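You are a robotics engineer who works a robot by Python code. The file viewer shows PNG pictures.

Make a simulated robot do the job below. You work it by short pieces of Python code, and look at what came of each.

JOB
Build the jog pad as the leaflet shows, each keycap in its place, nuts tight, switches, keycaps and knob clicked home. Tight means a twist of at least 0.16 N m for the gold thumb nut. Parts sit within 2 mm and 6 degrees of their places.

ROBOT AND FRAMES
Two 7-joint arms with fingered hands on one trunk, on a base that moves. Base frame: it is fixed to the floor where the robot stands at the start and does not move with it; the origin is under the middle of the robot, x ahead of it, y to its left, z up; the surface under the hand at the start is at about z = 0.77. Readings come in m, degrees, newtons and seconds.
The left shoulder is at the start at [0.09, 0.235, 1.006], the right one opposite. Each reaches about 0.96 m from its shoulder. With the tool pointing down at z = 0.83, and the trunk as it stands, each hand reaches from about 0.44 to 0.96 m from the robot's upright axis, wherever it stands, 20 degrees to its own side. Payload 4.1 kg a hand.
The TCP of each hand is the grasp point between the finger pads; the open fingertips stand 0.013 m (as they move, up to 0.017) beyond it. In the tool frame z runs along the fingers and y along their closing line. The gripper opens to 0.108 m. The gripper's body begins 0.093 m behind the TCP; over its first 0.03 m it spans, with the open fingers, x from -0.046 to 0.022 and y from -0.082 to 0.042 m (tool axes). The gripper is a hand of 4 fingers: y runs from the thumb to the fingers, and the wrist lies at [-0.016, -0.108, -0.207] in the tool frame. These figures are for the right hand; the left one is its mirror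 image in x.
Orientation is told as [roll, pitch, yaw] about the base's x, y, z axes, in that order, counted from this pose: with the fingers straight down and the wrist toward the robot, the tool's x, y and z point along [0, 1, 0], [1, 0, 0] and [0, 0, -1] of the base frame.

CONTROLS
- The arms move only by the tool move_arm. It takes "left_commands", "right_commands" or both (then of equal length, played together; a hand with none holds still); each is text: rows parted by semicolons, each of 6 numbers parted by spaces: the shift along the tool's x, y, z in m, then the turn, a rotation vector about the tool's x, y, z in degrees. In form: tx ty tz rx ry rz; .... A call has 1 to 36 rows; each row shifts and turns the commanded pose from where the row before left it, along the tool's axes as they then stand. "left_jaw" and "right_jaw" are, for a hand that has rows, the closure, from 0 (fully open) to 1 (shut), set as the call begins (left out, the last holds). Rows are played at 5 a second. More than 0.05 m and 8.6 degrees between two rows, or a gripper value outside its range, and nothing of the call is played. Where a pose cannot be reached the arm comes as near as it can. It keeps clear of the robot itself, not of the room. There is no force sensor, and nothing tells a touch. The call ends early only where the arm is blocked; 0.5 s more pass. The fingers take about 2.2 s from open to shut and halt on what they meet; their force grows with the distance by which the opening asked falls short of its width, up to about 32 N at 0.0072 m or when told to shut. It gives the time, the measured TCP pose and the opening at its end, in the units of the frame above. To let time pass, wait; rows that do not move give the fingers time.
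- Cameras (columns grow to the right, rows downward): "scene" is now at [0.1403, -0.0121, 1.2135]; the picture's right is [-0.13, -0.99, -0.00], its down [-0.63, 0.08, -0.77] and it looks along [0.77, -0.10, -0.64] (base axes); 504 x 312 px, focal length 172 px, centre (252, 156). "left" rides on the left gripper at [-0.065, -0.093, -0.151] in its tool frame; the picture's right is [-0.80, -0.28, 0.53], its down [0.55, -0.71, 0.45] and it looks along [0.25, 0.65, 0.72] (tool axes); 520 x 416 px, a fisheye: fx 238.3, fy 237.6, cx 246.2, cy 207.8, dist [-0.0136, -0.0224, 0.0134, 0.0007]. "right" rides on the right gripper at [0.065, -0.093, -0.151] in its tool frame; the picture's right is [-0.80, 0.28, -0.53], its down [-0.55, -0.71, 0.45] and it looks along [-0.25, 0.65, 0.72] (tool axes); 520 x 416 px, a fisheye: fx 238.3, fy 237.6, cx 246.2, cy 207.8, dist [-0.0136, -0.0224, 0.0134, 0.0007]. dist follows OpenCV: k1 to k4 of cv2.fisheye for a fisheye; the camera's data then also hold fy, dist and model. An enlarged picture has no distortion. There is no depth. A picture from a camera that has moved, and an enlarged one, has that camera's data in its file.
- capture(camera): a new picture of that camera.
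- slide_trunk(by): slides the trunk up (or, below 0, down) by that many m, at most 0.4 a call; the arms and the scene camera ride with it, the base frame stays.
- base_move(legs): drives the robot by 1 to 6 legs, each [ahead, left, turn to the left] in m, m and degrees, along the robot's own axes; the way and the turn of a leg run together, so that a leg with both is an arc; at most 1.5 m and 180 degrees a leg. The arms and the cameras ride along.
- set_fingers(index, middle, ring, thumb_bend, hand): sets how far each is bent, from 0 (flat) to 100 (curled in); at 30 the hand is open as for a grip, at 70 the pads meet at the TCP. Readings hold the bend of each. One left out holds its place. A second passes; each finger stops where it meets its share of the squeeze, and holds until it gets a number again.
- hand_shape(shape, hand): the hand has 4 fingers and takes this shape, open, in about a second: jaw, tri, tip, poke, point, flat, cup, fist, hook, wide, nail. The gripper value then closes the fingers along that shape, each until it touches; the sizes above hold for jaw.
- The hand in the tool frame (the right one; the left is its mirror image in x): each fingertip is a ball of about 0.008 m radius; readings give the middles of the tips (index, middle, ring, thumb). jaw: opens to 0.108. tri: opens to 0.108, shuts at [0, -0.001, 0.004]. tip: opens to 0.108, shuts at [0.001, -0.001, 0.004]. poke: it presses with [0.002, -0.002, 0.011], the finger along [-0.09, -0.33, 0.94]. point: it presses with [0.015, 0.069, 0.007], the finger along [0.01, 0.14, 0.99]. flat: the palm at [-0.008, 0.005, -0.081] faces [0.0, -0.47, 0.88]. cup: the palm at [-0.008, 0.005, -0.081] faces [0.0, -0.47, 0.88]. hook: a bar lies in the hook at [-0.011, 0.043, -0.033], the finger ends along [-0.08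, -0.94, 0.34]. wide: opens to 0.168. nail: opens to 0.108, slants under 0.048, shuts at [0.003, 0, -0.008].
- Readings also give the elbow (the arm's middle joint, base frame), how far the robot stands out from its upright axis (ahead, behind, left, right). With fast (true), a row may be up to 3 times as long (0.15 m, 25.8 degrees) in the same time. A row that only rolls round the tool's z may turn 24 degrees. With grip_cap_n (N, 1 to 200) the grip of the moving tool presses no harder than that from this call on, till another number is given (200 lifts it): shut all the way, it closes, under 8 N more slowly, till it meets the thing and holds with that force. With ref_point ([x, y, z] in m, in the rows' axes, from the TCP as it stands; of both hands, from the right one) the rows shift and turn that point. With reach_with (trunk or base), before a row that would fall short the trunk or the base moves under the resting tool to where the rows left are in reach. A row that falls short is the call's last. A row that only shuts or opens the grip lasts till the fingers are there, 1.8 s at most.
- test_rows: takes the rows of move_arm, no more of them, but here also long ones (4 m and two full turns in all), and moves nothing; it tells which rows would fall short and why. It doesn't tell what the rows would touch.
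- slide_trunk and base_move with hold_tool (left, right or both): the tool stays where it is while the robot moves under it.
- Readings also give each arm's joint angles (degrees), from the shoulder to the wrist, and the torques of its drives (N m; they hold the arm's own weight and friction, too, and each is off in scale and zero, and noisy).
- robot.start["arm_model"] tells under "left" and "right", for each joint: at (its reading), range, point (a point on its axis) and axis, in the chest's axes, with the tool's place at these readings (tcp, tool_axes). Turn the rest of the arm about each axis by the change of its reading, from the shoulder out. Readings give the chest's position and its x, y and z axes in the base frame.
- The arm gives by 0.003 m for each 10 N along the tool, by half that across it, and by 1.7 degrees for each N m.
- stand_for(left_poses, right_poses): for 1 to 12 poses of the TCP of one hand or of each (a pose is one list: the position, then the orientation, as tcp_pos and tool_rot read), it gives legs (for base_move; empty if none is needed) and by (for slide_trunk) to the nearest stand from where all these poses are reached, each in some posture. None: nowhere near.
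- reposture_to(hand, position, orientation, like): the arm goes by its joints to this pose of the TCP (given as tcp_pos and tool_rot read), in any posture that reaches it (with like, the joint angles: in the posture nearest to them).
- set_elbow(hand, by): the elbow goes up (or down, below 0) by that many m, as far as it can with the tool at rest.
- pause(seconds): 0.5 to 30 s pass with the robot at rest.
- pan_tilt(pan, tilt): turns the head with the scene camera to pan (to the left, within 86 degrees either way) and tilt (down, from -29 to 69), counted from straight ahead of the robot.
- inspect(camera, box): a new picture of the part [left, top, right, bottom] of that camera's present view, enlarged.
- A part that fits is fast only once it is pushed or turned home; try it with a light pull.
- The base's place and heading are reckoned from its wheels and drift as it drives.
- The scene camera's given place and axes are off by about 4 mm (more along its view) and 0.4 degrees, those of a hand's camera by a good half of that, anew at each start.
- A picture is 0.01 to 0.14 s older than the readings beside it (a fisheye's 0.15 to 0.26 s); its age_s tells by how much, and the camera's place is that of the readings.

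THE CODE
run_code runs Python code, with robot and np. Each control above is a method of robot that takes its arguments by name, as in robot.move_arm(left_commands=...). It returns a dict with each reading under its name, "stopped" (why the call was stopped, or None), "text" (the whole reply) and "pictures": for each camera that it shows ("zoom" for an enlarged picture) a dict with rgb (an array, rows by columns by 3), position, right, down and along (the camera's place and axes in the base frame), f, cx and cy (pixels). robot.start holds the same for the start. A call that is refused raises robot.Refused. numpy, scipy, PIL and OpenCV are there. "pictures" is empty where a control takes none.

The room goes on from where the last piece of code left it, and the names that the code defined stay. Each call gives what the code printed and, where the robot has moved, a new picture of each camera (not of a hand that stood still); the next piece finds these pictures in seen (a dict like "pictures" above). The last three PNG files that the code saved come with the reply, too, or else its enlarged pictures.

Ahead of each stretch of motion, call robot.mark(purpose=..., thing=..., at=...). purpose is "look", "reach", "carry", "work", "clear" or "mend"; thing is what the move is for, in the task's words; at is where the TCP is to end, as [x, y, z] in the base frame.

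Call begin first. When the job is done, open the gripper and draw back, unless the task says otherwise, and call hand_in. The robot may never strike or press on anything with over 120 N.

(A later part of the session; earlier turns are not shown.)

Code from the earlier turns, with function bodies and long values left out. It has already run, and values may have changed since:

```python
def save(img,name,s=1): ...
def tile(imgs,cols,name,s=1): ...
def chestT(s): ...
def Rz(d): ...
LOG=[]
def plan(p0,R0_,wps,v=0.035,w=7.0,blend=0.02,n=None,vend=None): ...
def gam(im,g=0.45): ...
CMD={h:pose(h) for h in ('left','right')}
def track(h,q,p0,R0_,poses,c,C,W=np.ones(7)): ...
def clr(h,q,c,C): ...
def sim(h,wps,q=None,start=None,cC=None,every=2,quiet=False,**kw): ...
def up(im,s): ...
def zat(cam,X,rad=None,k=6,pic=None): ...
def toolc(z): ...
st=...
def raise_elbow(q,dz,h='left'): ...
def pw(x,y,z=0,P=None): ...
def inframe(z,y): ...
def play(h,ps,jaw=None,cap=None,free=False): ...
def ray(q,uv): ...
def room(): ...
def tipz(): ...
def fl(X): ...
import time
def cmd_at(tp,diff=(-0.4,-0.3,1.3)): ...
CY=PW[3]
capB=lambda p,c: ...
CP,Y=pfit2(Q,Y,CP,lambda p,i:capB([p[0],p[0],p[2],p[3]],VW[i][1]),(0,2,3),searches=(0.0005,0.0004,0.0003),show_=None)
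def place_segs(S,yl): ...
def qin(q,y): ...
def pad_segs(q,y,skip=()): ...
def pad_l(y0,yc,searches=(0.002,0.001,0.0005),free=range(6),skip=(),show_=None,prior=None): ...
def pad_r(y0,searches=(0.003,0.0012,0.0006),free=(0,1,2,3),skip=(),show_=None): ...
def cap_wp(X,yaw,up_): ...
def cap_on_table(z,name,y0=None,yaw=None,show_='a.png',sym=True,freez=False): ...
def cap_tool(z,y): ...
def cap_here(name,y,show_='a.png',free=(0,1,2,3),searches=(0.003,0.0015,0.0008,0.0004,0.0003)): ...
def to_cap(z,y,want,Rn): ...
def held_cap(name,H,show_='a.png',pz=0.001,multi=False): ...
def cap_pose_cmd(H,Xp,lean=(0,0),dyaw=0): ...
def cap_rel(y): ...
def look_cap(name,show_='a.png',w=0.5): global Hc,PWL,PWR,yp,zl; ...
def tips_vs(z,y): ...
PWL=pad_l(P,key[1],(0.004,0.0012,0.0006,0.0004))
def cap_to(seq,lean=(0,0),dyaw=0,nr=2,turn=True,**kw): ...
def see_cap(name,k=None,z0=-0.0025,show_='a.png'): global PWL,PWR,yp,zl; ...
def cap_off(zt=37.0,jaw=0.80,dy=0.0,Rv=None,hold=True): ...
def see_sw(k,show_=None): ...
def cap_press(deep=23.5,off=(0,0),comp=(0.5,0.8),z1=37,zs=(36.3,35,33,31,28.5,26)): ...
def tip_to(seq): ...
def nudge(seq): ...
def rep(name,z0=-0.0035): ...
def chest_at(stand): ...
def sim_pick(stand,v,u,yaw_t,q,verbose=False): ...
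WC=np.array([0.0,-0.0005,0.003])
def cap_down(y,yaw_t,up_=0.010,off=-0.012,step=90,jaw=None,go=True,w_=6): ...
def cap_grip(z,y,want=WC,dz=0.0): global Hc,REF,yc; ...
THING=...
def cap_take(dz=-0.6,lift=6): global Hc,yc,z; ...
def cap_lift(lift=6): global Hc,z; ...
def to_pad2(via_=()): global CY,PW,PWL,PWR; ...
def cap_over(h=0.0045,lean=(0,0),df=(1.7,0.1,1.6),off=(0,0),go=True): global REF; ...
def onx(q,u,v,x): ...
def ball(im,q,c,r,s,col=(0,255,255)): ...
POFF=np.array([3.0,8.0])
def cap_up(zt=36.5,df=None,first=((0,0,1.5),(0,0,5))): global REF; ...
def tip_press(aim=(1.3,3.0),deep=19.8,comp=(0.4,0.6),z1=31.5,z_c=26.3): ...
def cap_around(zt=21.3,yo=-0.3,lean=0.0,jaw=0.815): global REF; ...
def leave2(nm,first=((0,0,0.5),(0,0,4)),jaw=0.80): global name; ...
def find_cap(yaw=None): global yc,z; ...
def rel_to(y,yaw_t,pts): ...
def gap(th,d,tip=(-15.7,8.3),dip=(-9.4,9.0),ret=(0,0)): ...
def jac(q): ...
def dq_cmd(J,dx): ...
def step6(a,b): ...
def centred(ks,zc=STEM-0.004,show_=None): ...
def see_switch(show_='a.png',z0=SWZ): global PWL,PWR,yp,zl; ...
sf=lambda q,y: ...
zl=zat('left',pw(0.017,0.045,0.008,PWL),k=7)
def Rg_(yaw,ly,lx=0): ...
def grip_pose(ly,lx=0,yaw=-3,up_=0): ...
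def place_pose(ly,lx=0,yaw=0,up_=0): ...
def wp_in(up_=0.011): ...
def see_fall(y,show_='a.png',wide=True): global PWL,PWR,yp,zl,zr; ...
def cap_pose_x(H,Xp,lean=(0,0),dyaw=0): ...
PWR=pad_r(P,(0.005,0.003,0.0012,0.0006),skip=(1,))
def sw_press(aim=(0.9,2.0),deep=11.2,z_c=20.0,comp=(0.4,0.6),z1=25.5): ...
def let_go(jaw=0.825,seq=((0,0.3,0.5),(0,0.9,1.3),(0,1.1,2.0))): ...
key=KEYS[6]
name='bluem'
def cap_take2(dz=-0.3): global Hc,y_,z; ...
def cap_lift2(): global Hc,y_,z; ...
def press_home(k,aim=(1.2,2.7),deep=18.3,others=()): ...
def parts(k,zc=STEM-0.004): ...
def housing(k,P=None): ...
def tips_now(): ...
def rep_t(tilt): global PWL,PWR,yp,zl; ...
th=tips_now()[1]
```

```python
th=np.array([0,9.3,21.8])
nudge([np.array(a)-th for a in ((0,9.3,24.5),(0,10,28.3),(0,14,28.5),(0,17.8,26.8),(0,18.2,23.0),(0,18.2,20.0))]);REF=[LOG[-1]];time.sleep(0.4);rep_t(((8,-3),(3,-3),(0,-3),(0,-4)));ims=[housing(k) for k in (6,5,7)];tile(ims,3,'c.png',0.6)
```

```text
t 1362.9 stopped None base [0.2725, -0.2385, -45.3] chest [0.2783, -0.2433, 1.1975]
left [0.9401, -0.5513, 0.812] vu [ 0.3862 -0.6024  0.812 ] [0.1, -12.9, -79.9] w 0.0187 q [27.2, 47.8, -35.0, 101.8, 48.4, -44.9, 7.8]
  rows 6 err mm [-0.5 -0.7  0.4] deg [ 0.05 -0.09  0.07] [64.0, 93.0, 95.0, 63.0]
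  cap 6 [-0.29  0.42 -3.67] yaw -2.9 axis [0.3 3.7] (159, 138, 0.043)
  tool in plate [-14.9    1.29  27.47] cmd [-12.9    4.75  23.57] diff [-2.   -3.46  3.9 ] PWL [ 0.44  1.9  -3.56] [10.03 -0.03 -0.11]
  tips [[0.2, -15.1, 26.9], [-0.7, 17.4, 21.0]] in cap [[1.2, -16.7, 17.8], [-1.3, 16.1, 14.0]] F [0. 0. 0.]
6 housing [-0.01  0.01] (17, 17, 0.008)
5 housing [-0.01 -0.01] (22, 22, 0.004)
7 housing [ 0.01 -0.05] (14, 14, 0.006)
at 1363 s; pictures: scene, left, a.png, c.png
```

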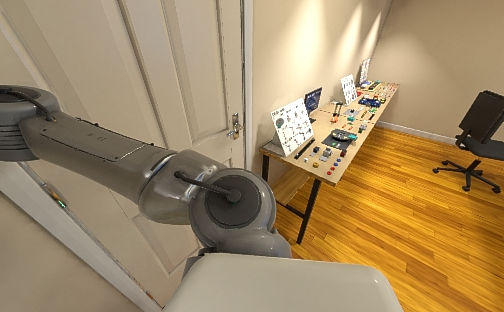

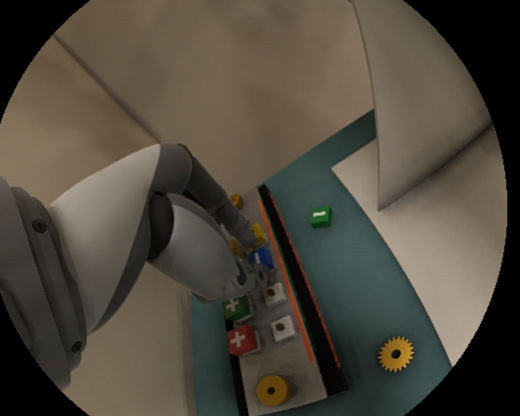

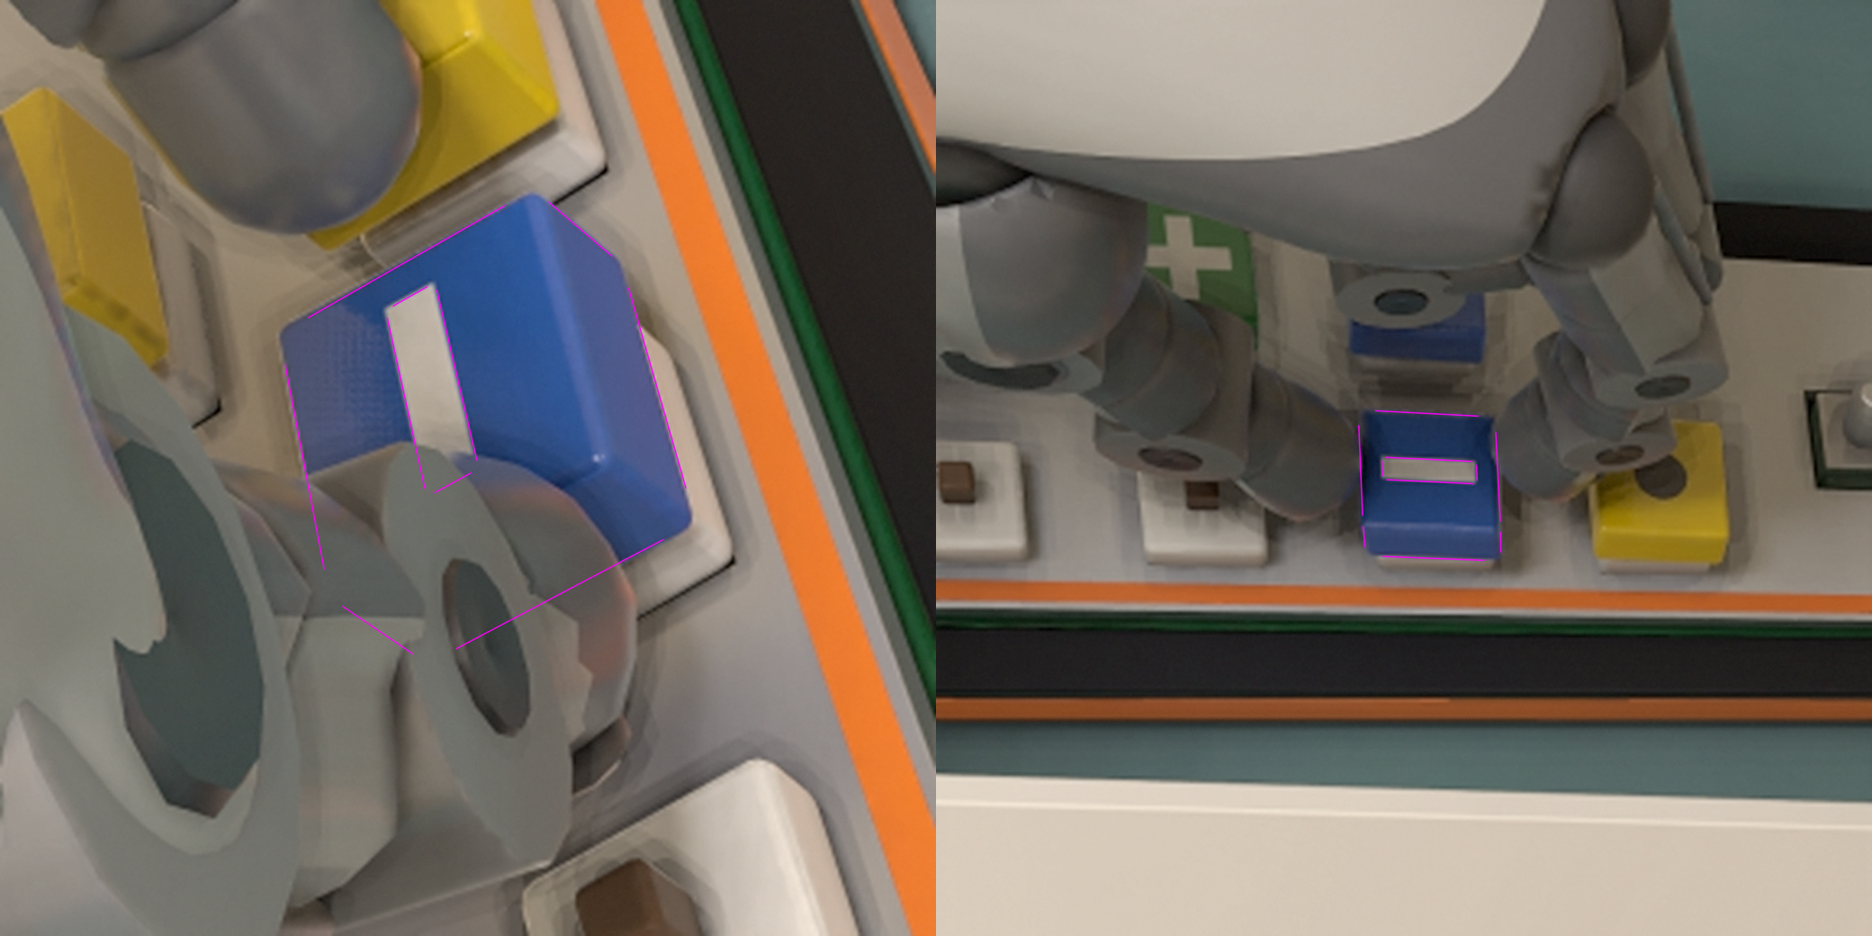

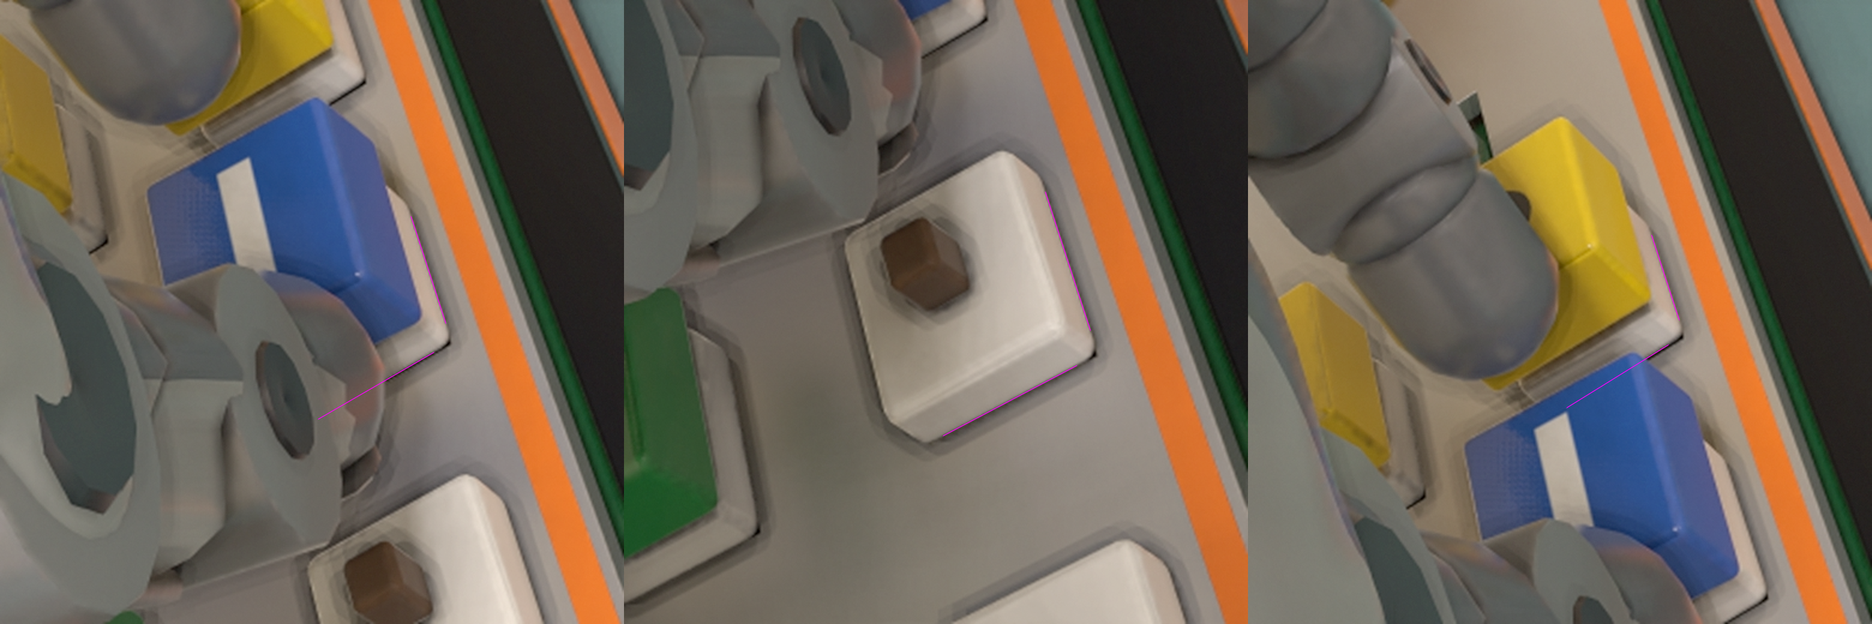

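```python
rep_t(((3,-4),));T_=tips_now()
nudge([(0,0,-2.2),(0,0.1,-4.0),(0,0.1,-4.6)]);time.sleep(0.4);rep_t(((3,-4),(0,-4)))
```

```text
cap 6 [-0.29  0.42 -3.67] yaw -2.9 axis [0.3 3.8] (160, 141, 0.042)
  tool in plate [-14.92   1.31  27.48] cmd [-12.9    4.75  23.57] diff [-2.02 -3.44  3.91] PWL [ 0.45  1.88 -3.57] [10.03 -0.02 -0.1 ]
  tips [[0.2, -15.0, 26.9], [-0.7, 17.5, 21.0]] in cap [[1.2, -16.6, 17.8], [-1.3, 16.1, 14.1]] F [0. 0. 0.]
t 1363.7 stopped None base [0.2725, -0.2385, -45.3] chest [0.2782, -0.2432, 1.1975]
left [0.9416, -0.5522, 0.8086] vu [ 0.3875 -0.6035  0.8086] [0.1, -13.1, -79.8] w 0.0188 q [27.0, 47.6, -35.1, 101.3, 48.3, -44.4, 7.5]
  rows 3 err mm [ 1.1 -1.7  1.6] deg [-0.15 -0.13  0.17] [63.0, 93.0, 95.0, 63.0]
  cap 6 [-0.17  0.09 -4.15] yaw -3.4 axis [-0.2  0.9] (161, 152, 0.033)
  tool in plate [-14.49   1.71  22.84] cmd [-12.9    4.85  18.97] diff [-1.59 -3.13  3.87] PWL [ 2.35  2.67 -2.36] [10.04 -0.06 -0.17]
  tips [[0.6, -14.6, 22.3], [-0.3, 17.9, 16.4]] in cap [[1.7, -14.8, 14.5], [-1.1, 17.6, 9.1]] F [ 0.3 -0.2  1.2]
at 1364 s; pictures: scene, left, a.png
```

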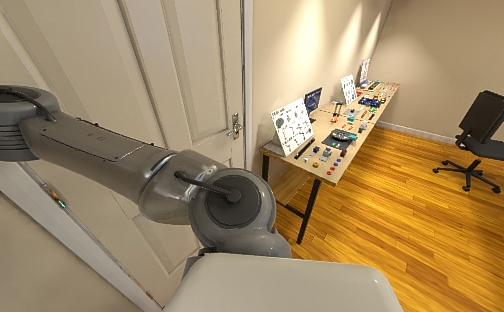

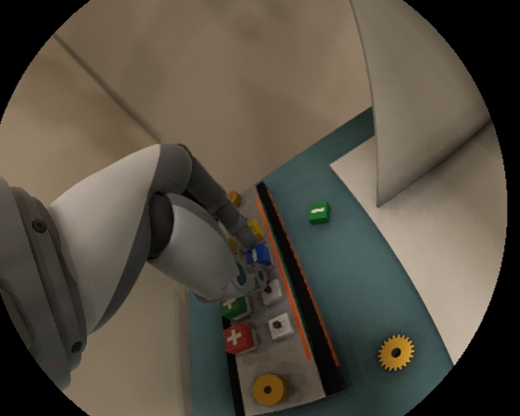

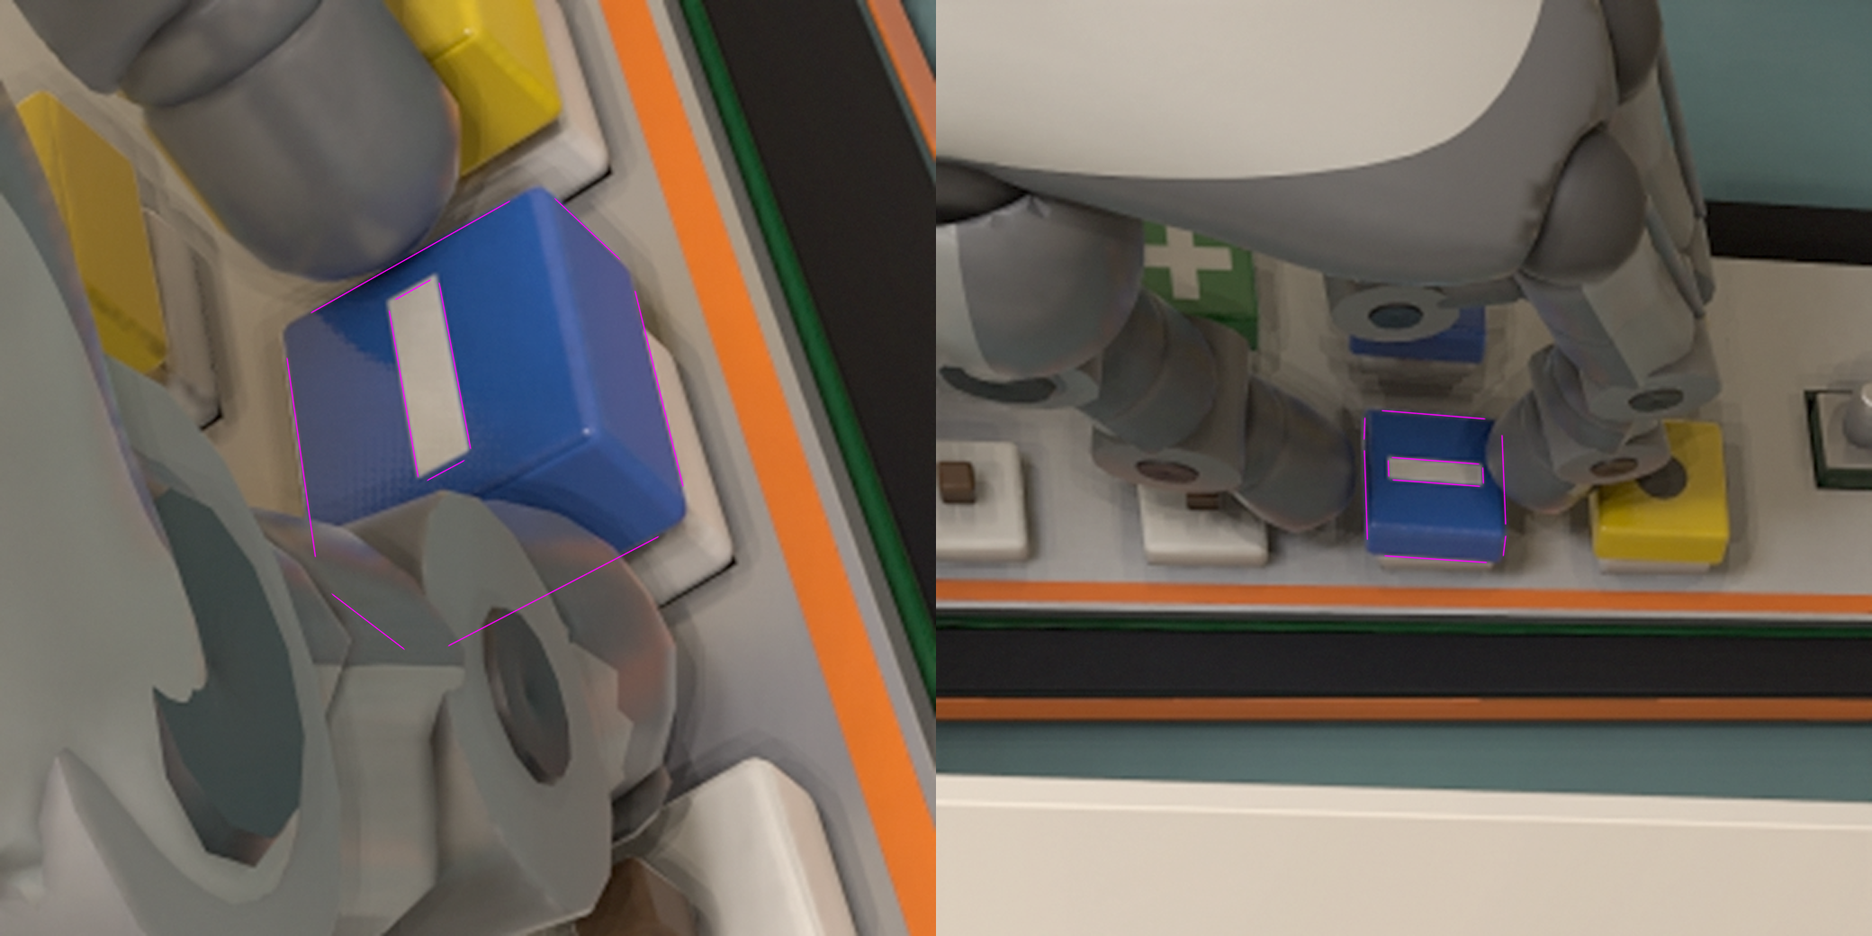

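```python
c_,C_=chestT(st);c_=c_+np.array([0.0025,0.0007,-0.0036]);q0=np.array(st['left_joint angles']);X=pw(*key,0.019);p0,R0=CMD['left']
for dz in (0,0.08):
  qe=raise_elbow(q0,dz) if dz else q0
  for yaw,lx,ly in ((-45,8,16),(-45,10,18),(-45,12,19),(-135,-8,0),(-135,-8,2),(-135,-10,4)):
    R=Rg_(yaw,ly,lx);o=track('left',qe,None,None,plan(p0,R0,[(p0+[0,0,0.014],R0),(X+[0,0,0.018],R),(X,R)],v=0.03,w=6,blend=0.005),c_,C_);q1,e=o[-1]
    print(dz,yaw,lx,ly,'e%.3f'%e,np.round(q1).astype(int),[min(clr('left',x,c_,C_)[j] for x,_ in o) for j in range(3)])
```

```text
0 -45 8 16 e0.000 [ 22  31 -25 102  18 -66  53] [(0.012, 'g1'), (0.057, 'leaf'), (0.042, 'leaf')]
0 -45 10 18 e0.000 [ 21  31 -24 102  19 -64  53] [(0.015, 'g1'), (0.064, 'leaf'), (0.046, 'leaf')]
0 -45 12 19 e0.000 [ 21  32 -23 102  22 -63  53] [(0.016, 'table'), (0.07, 'back'), (0.045, 'back')]
0 -135 -8 0 e0.000 [ 49  49 -49  86  85 -64 -47] [(0.059, 'leaf'), (0.023, 'back'), (0.043, 'back')]
0 -135 -8 2 e0.000 [ 48  49 -49  87  85 -62 -47] [(0.059, 'leaf'), (0.023, 'back'), (0.044, 'back')]
0 -135 -10 4 e0.000 [ 47  50 -49  89  83 -59 -46] [(0.059, 'leaf'), (0.031, 'back'), (0.05, 'back')]
0.08 -45 8 16 e0.000 [ 28  45 -42 103  21 -58  71] [(0.033, 'leaf'), (0.055, 'leaf'), (0.042, 'leaf')]
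0.08 -45 10 18 e0.000 [ 27  46 -41 103  22 -56  72] [(0.038, 'leaf'), (0.062, 'leaf'), (0.046, 'leaf')]
0.08 -45 12 19 e0.000 [ 27  46 -41 103  24 -54  72] [(0.042, 'leaf'), (0.066, 'back'), (0.045, 'back')]
0.08 -135 -8 0 e0.000 [ 64  55 -75  86 101 -47 -48] [(0.054, 'chart'), (0.023, 'back'), (0.043, 'back')]
0.08 -135 -8 2 e0.000 [ 63  56 -75  87 101 -45 -49] [(0.054, 'chart'), (0.023, 'back'), (0.044, 'back')]
0.08 -135 -10 4 e0.000 [ 63  57 -77  90  98 -41 -47] [(0.054, 'chart'), (0.031, 'back'), (0.05, 'back')]
at 1364 s; pictures: none, as the robot has not moved
```

```python
pt,Rt_=toolc(zl);T_=tipz()
ims=[];QQ=[]
for nm_,X_ in (('index',T_[0]/1000+[0,-0.008,0.012]),('thumb',T_[1]/1000+[0,0.008,0.008])):
    for cam,P in (('left',PWL),('right',PWR)):
        z_=zat(cam,pw(*X_,P),k=5.5 if cam=='left' else 12);q_=inframe(z_,P);QQ.append(q_);im=up(gam(z_['rgb'],0.6),2)
        for t_ in T_: ball(im,q_,t_/1000,0.008,2)
        ims.append(im)
tile(ims,2,'c.png',0.9)
```

```text
at 1364 s; pictures: c.png
```

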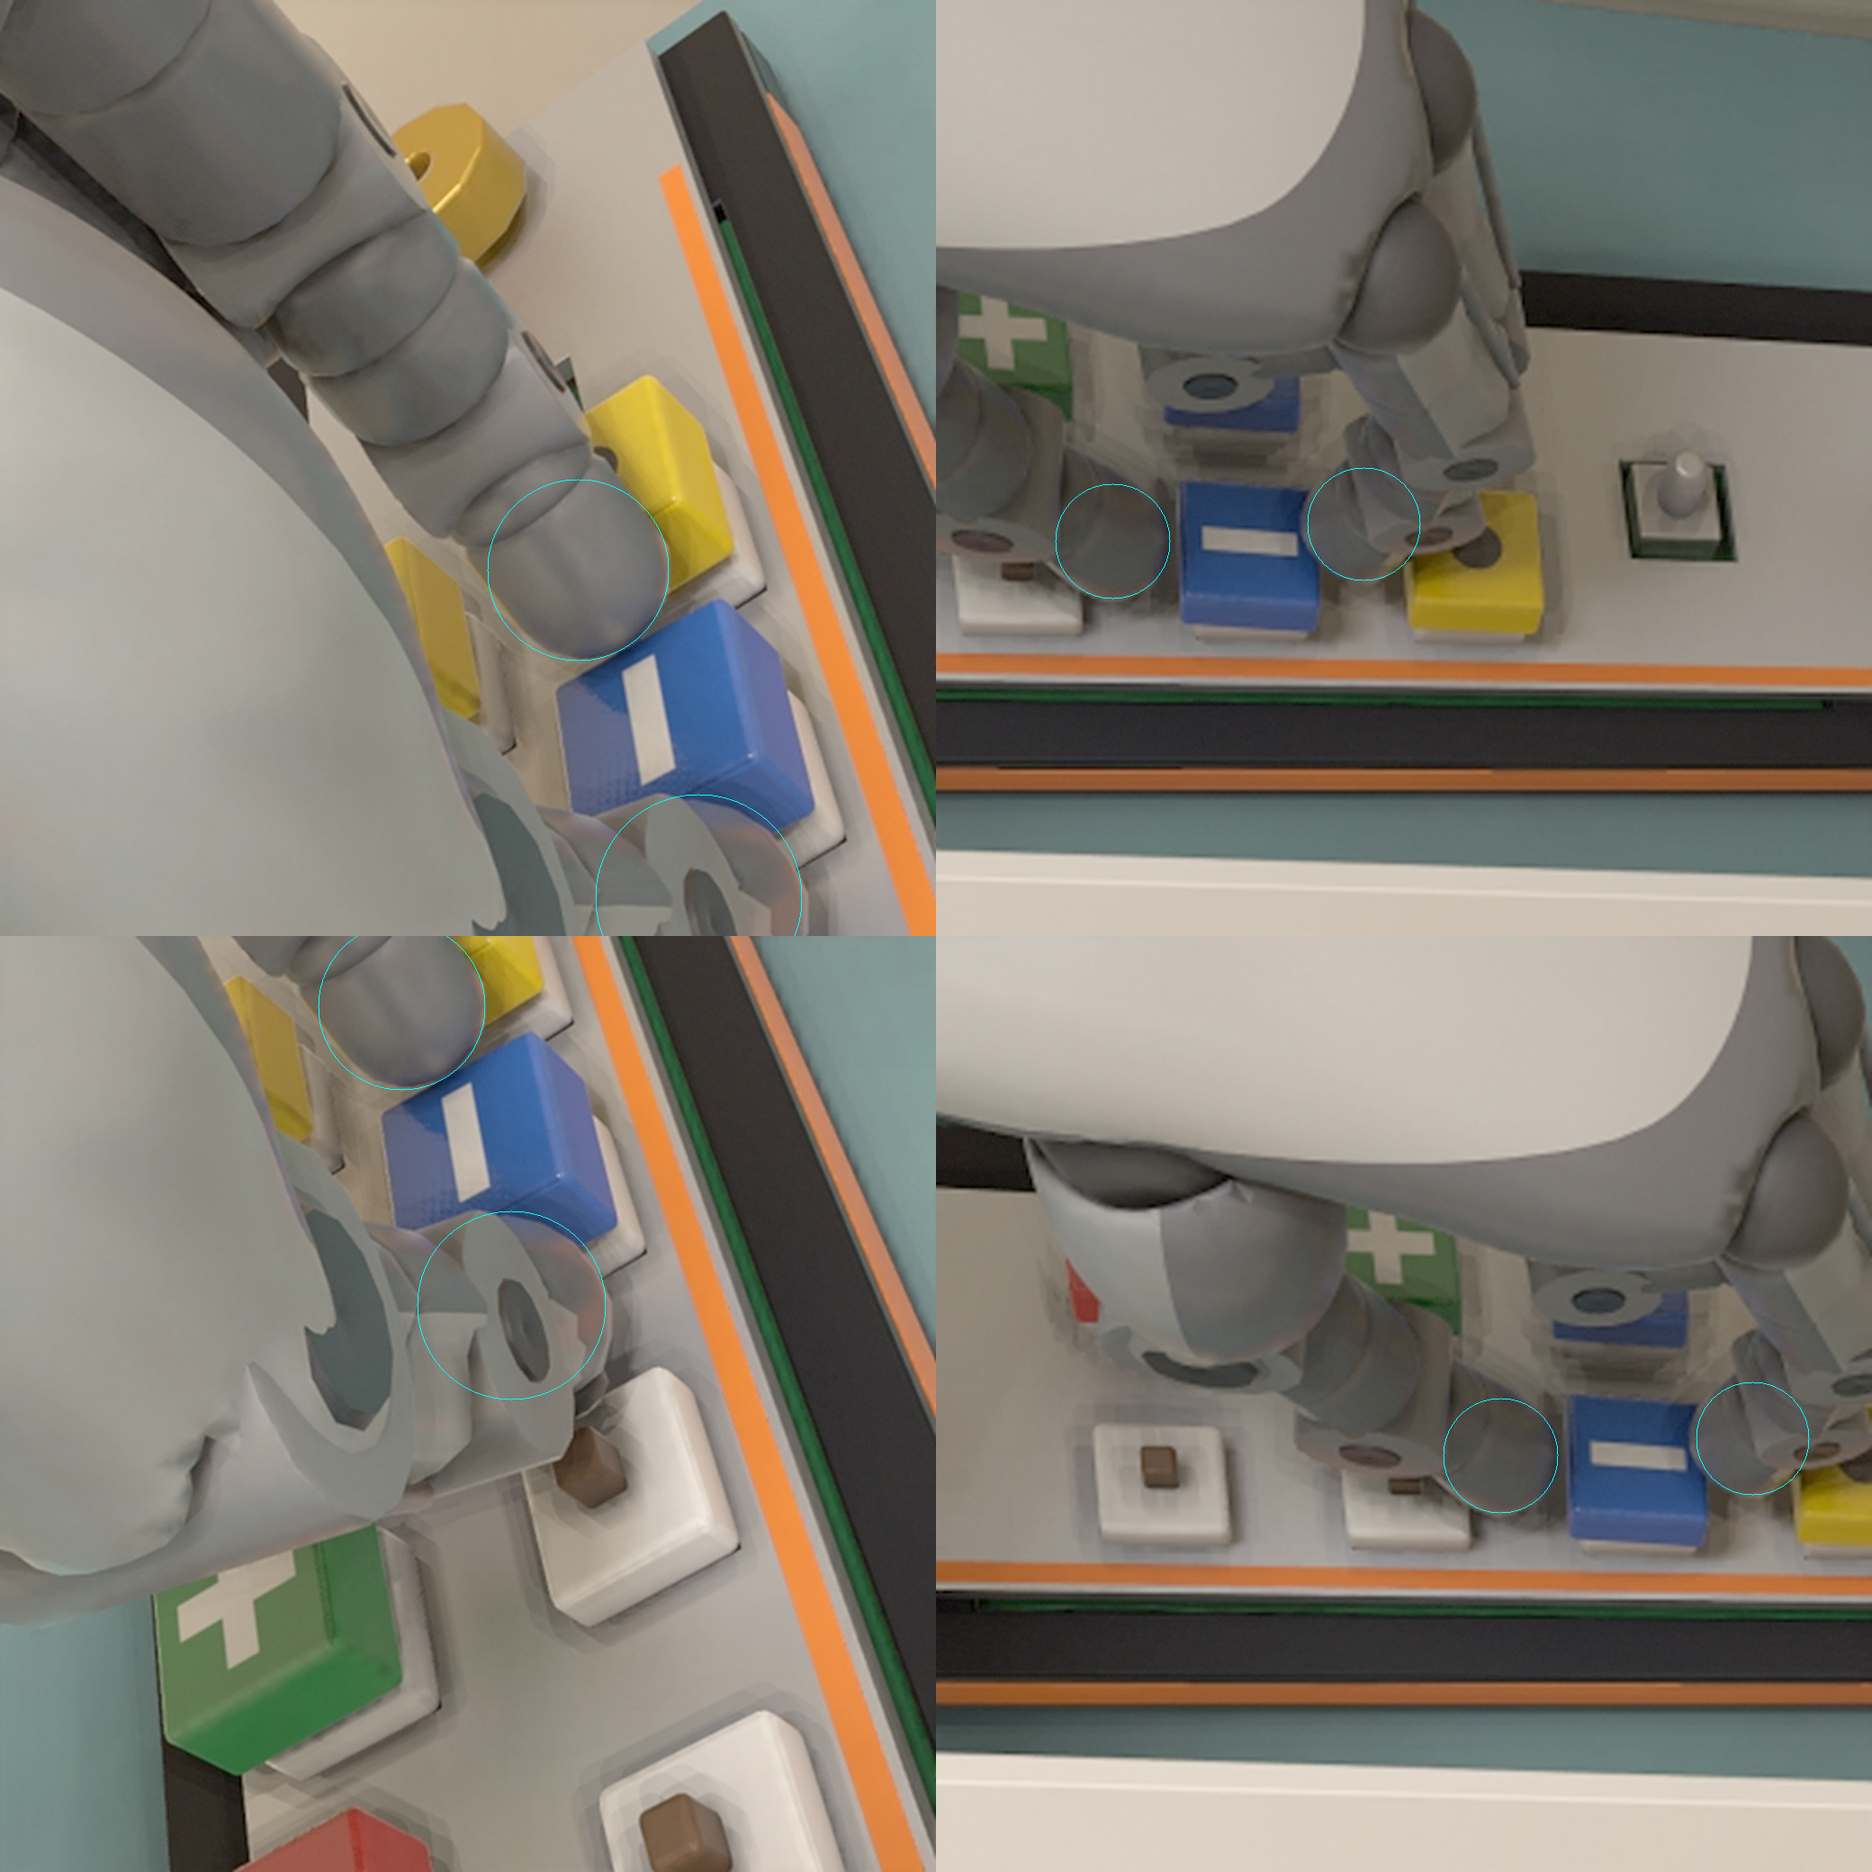

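```python
def tri_(qa,a,qb,b):
    o1,d1=ray(qa,*a);o2,d2=ray(qb,*b);s=np.linalg.lstsq(np.c_[d1,-d2],o2-o1,rcond=None)[0];A=o1+d1*s[0];B=o2+d2*s[1];return (A+B)/2,np.linalg.norm(A-B)
f=1/1.8
for nm_,qa,a,qb,b,t_ in (('index',QQ[0],(543,362),QQ[1],(1428-936,535),T_[0]),('thumb',QQ[2],(525,1330-936),QQ[3],(1370-936,1455-936),T_[1])):
    X_,e=tri_(qa,np.array(a)*f,qb,np.array(b)*f);d=X_*1000-t_;print(nm_,np.round(d,1),'err %.1f'%(e*1000),'angle from vertical %.1f'%np.degrees(np.arctan2(d[1],d[2])),'less lean 13')
```

```text
index [-9.3 -6.1 16.5] err 0.1 angle from vertical -20.4 less lean 13
thumb [-8.8 16.7 17.4] err 0.2 angle from vertical 43.9 less lean 13
at 1364 s; pictures: none, as the robot has not moved
```

```python
K=np.r_[key,0]*1000;Mm=Rz(CY);df=np.array([-1.6,-3.0,3.0]);Rd=Rg_(-138.4,6,-9);mid=np.array([0.1,-0.3,3.7])
tcp=np.array([-0.2,0.1,27.5])-Mm.T@Rd@mid;p0,R0=CMD['left']
w=[(p0+[0,0,0.011],R0),(cmd_at(K+tcp+[0,0,4.5],df),Rg_(-115,9,-4.5)),(cmd_at(K+tcp,df),Rd)]
sim('left',w,v=0.02,w=5.5,blend=0.003,quiet=True)
ps=plan(p0,R0,w,v=0.02,w=5.5,blend=0.003)
play('left',[(p0+[0,0,d/1000],R0) for d in (2.5,7,10.5)]);p0,R0=CMD['left']
play('left',plan(p0,R0,w[1:],v=0.02,w=5.5,blend=0.003),jaw=0.765,cap=5);REF=[LOG[-1]];time.sleep(0.5);rep_t(((0,-4),));print(room(),np.round(np.array(st['left_fingertips'])[[0,3]]*1000,1).tolist())
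```

```text
rows 12 worst (0.022, 'back', 1, 11) end [ 47  51 -48  89  87 -60 -52] 
t 1364.7 stopped None base [0.2725, -0.2385, -45.3] chest [0.2782, -0.2432, 1.1975]
left [0.9408, -0.5517, 0.8183] vu [ 0.3868 -0.6029  0.8183] [0.2, -13.0, -79.8] w 0.0187 q [27.5, 48.3, -34.7, 102.3, 48.7, -45.4, 8.1]
  rows 3 err mm [ 0.3 -1.2  0.8] deg [-0.03 -0.2   0.19] [64.0, 93.0, 95.0, 63.0]
t 1367.4 stopped None base [0.2725, -0.2385, -45.3] chest [0.2785, -0.2438, 1.1975]
left [0.9389, -0.5535, 0.8185] vu [ 0.3847 -0.6044  0.8185] [10.6, 2.6, -128.2] w 0.0251 q [46.1, 51.6, -46.9, 90.0, 86.4, -60.0, -52.0]
  rows 12 err mm [-0.4 -1.3  2.4] deg [-0.25 -0.12 -0.11] [61.0, 93.0, 95.0, 61.0]
  cap 6 [-0.2   0.13 -4.26] yaw -2.6 axis [-0.1  0.1] (131, 101, 0.047)
  tool in plate [-17.     0.12  30.6 ] cmd [-14.46   3.35  28.1 ] diff [-2.54 -3.24  2.5 ] PWL [ 2.91  2.28 -0.41] [ 9.   -0.2   0.02]
  tips [[-15.6, -13.3, 26.0], [14.5, 13.0, 29.4]] in cap [[-14.7, -14.1, 18.6], [14.2, 13.5, 21.9]] F [0. 0. 0.]
(0.021, 'back') [[-0.1, 19.3, 3.8], [1.4, -20.8, 2.4]]
at 1367 s; pictures: scene, left, a.png
```

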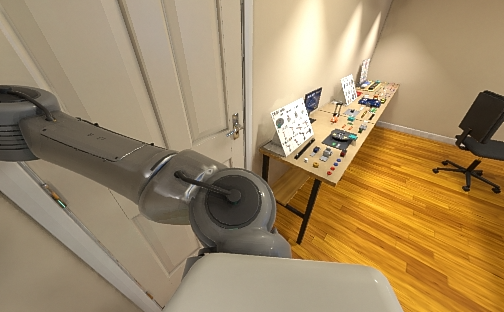

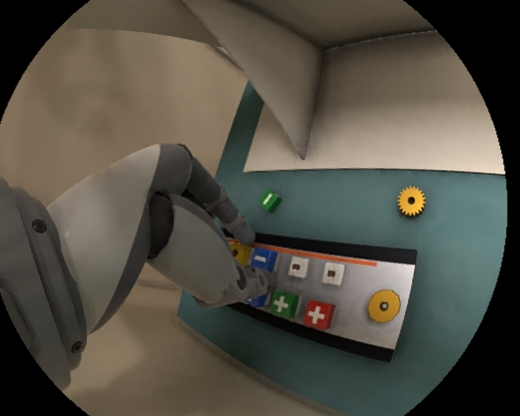

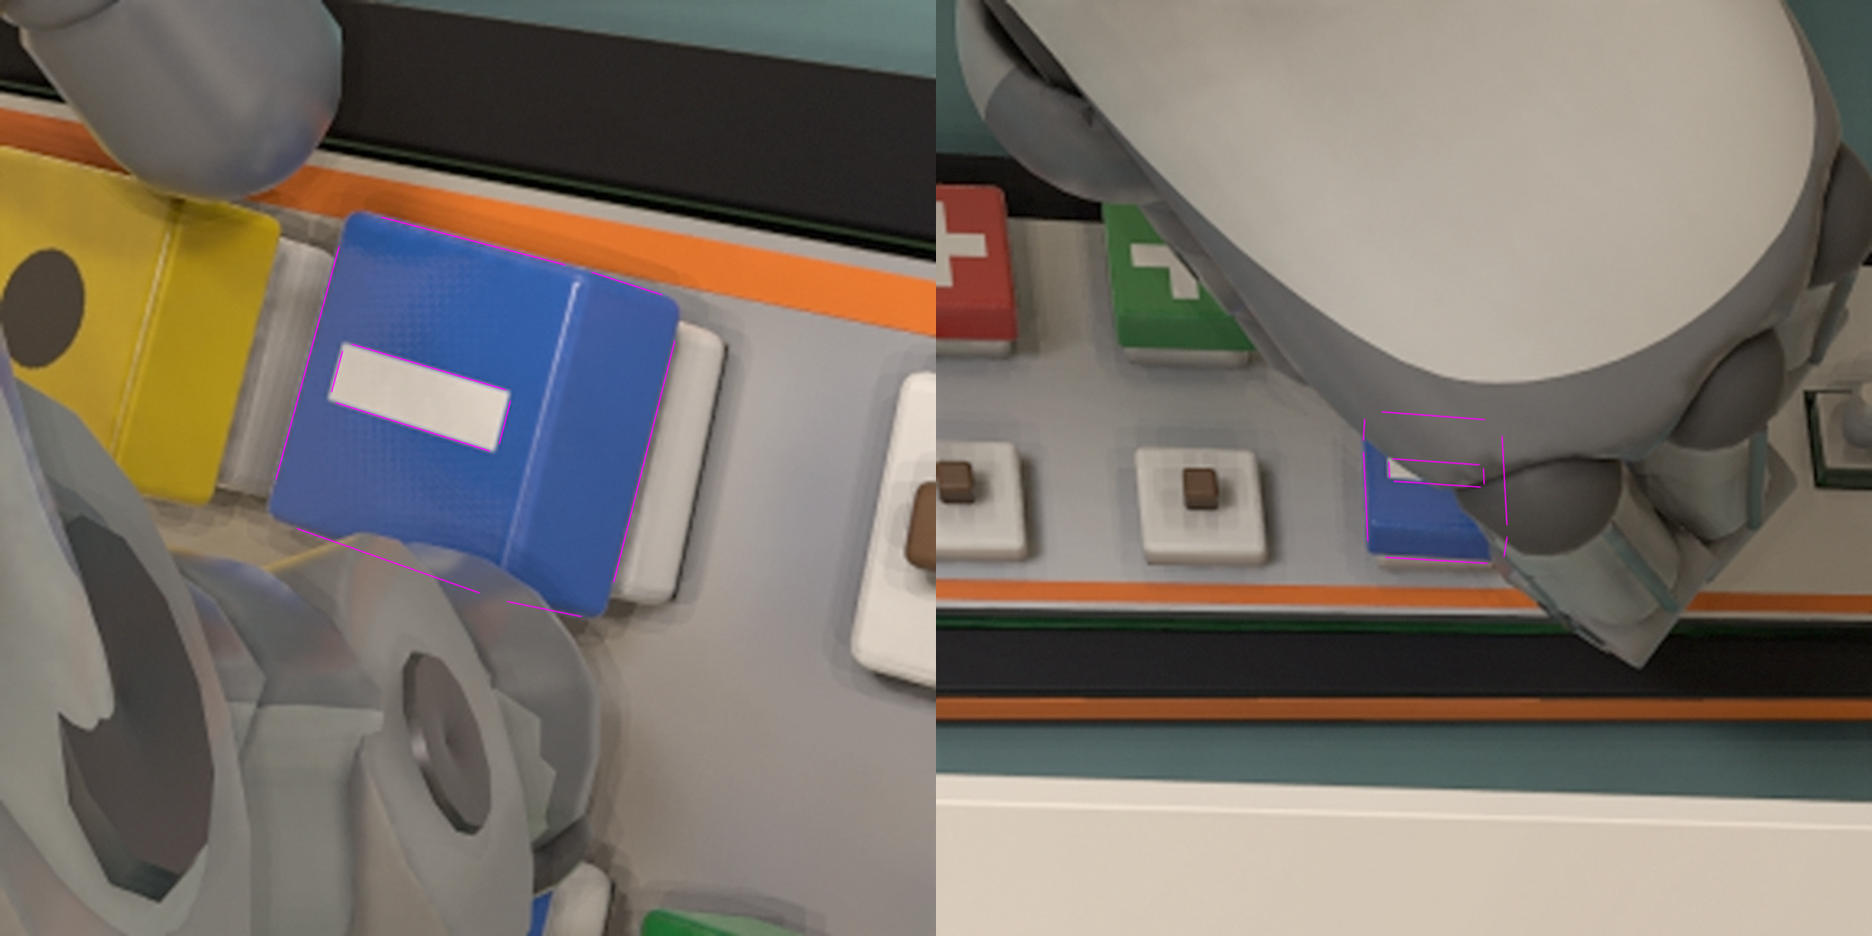

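```python
rep_t(((0,-4),))
print(st['left_bend'],st['left_fingertips'],st['left_tcp_pos'],st['left_tool_rot'])
zz=zat('left',pw(*key,0.012,PWL),k=4); save(zz['rgb'],'b.png') if False else None
from PIL import Image
Image.fromarray(zz['rgb']).save('b.png')
```

```text
cap 6 [-0.2   0.04 -4.42] yaw -2.5 axis [-0.2 -0.1] (130, 98, 0.049)
  tool in plate [-16.99   0.07  30.55] cmd [-14.46   3.35  28.1 ] diff [-2.53 -3.28  2.45] PWL [ 2.91  2.29 -0.35] [ 9.   -0.23 -0.05]
  tips [[-15.6, -13.4, 25.9], [14.5, 12.9, 29.4]] in cap [[-14.7, -14.1, 18.7], [14.2, 13.6, 22.1]] F [0. 0. 0.]
[61.0, 93.0, 95.0, 61.0] [[-0.0001, 0.0193, 0.0038], [0.0096, -0.0039, -0.0516], [0.0266, -0.0081, -0.0598], [0.0014, -0.0208, 0.0024]] [0.9389, -0.5535, 0.8185] [10.6, 2.6, -128.2]
at 1367 s; pictures: a.png, b.png
```

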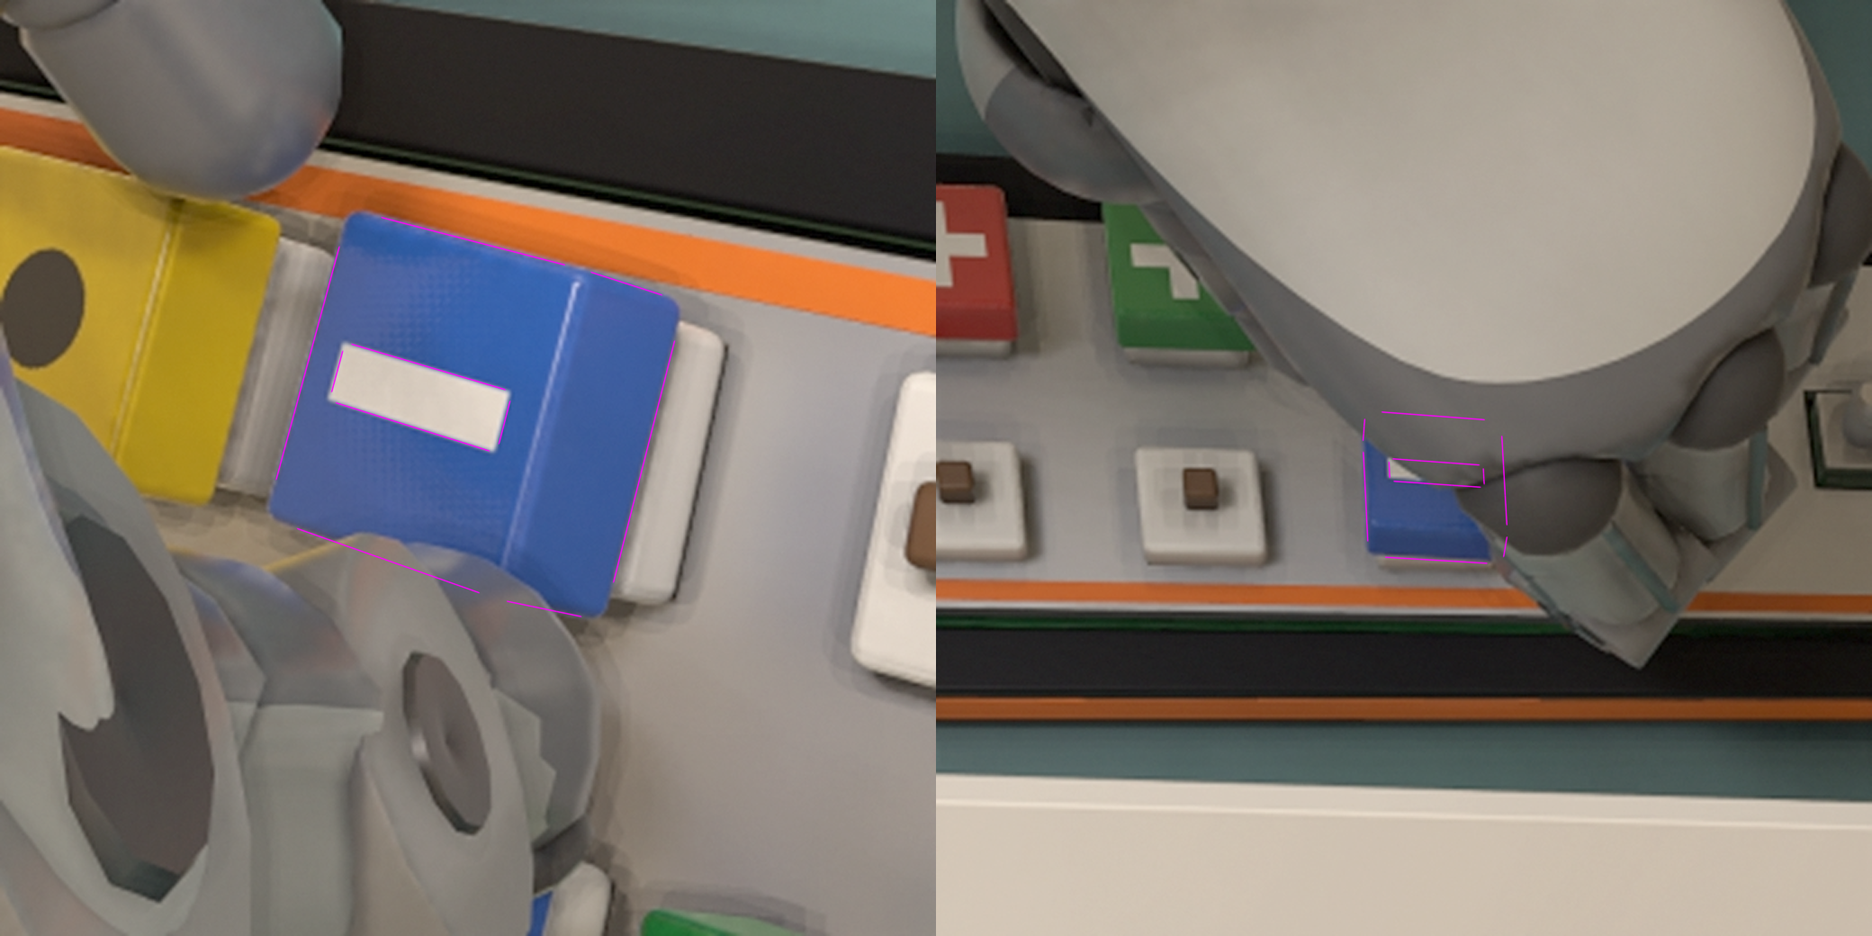

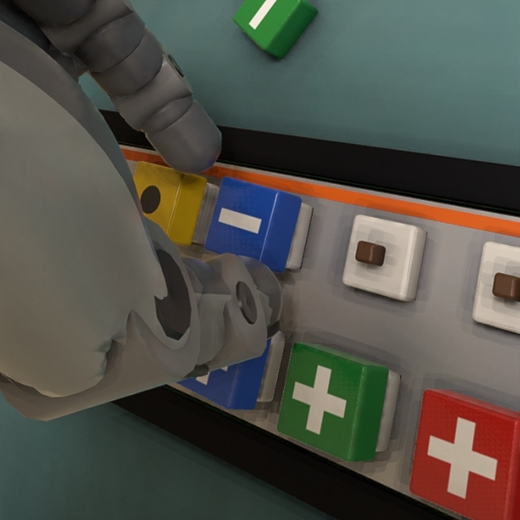

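```python
print(CP, capB(CP,'b'), WC, POFF)
```

```text
[0.0089 0.0089 0.0099 0.0009] [(array([[ 0.008 ,  0.008 ,  0.0009],
       [-0.008 ,  0.008 ,  0.0009],
       [-0.008 , -0.008 ,  0.0009],
       [ 0.008 , -0.008 ,  0.0009],
       [ 0.008 ,  0.008 ,  0.009 ],
       [-0.008 ,  0.008 ,  0.009 ],
       [-0.008 , -0.008 ,  0.009 ],
       [ 0.008 , -0.008 ,  0.009 ]]), np.float64(0.0009259521613372019), array([ 0.5,  0.5, -1. ]))] [ 0.     -0.0005  0.003 ] [3. 8.]
at 1367 s; pictures: none, as the robot has not moved
```

```python
robot.mark(purpose='mend',thing=THING[name],at=fl(pw(*key,0.017)))
REF=[LOG[-1]]
nudge([(0.1,0.2,-1.8),(0.3,0.5,-4.5),(0.3,0.6,-6.5),(0.3,0.6,-7.2)]);time.sleep(0.4);rep_t(((0,-4),));print(room())
```

```text
t 1368.2 stopped None base [0.2725, -0.2385, -45.3] chest [0.2785, -0.2436, 1.1975]
left [0.9398, -0.553, 0.8111] vu [ 0.3856 -0.604   0.8111] [10.5, 2.6, -128.1] w 0.0251 q [45.8, 51.1, -47.1, 89.3, 86.2, -59.6, -52.6]
  rows 4 err mm [ 0.3 -1.4  2.2] deg [-0.19 -0.04 -0.01] [61.0, 93.0, 95.0, 61.0]
  cap 6 [ 0.11  0.2  -4.5 ] yaw -0.1 axis [-1.8 -0.8] (122, 94, 0.039)
  tool in plate [-16.63   0.56  25.28] cmd [-14.16   3.95  20.9 ] diff [-2.47 -3.4   4.38] PWL [ 1.8  -0.   -2.93] [ 9.94  0.09 -0.33]
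  tips [[-15.7, -13.2, 20.0], [15.1, 13.2, 24.3]] in cap [[-15.4, -13.2, 13.5], [15.5, 13.3, 16.4]] F [0.7 0.4 1.7]
(0.021, 'back')
at 1368 s; pictures: scene, left, a.png
```

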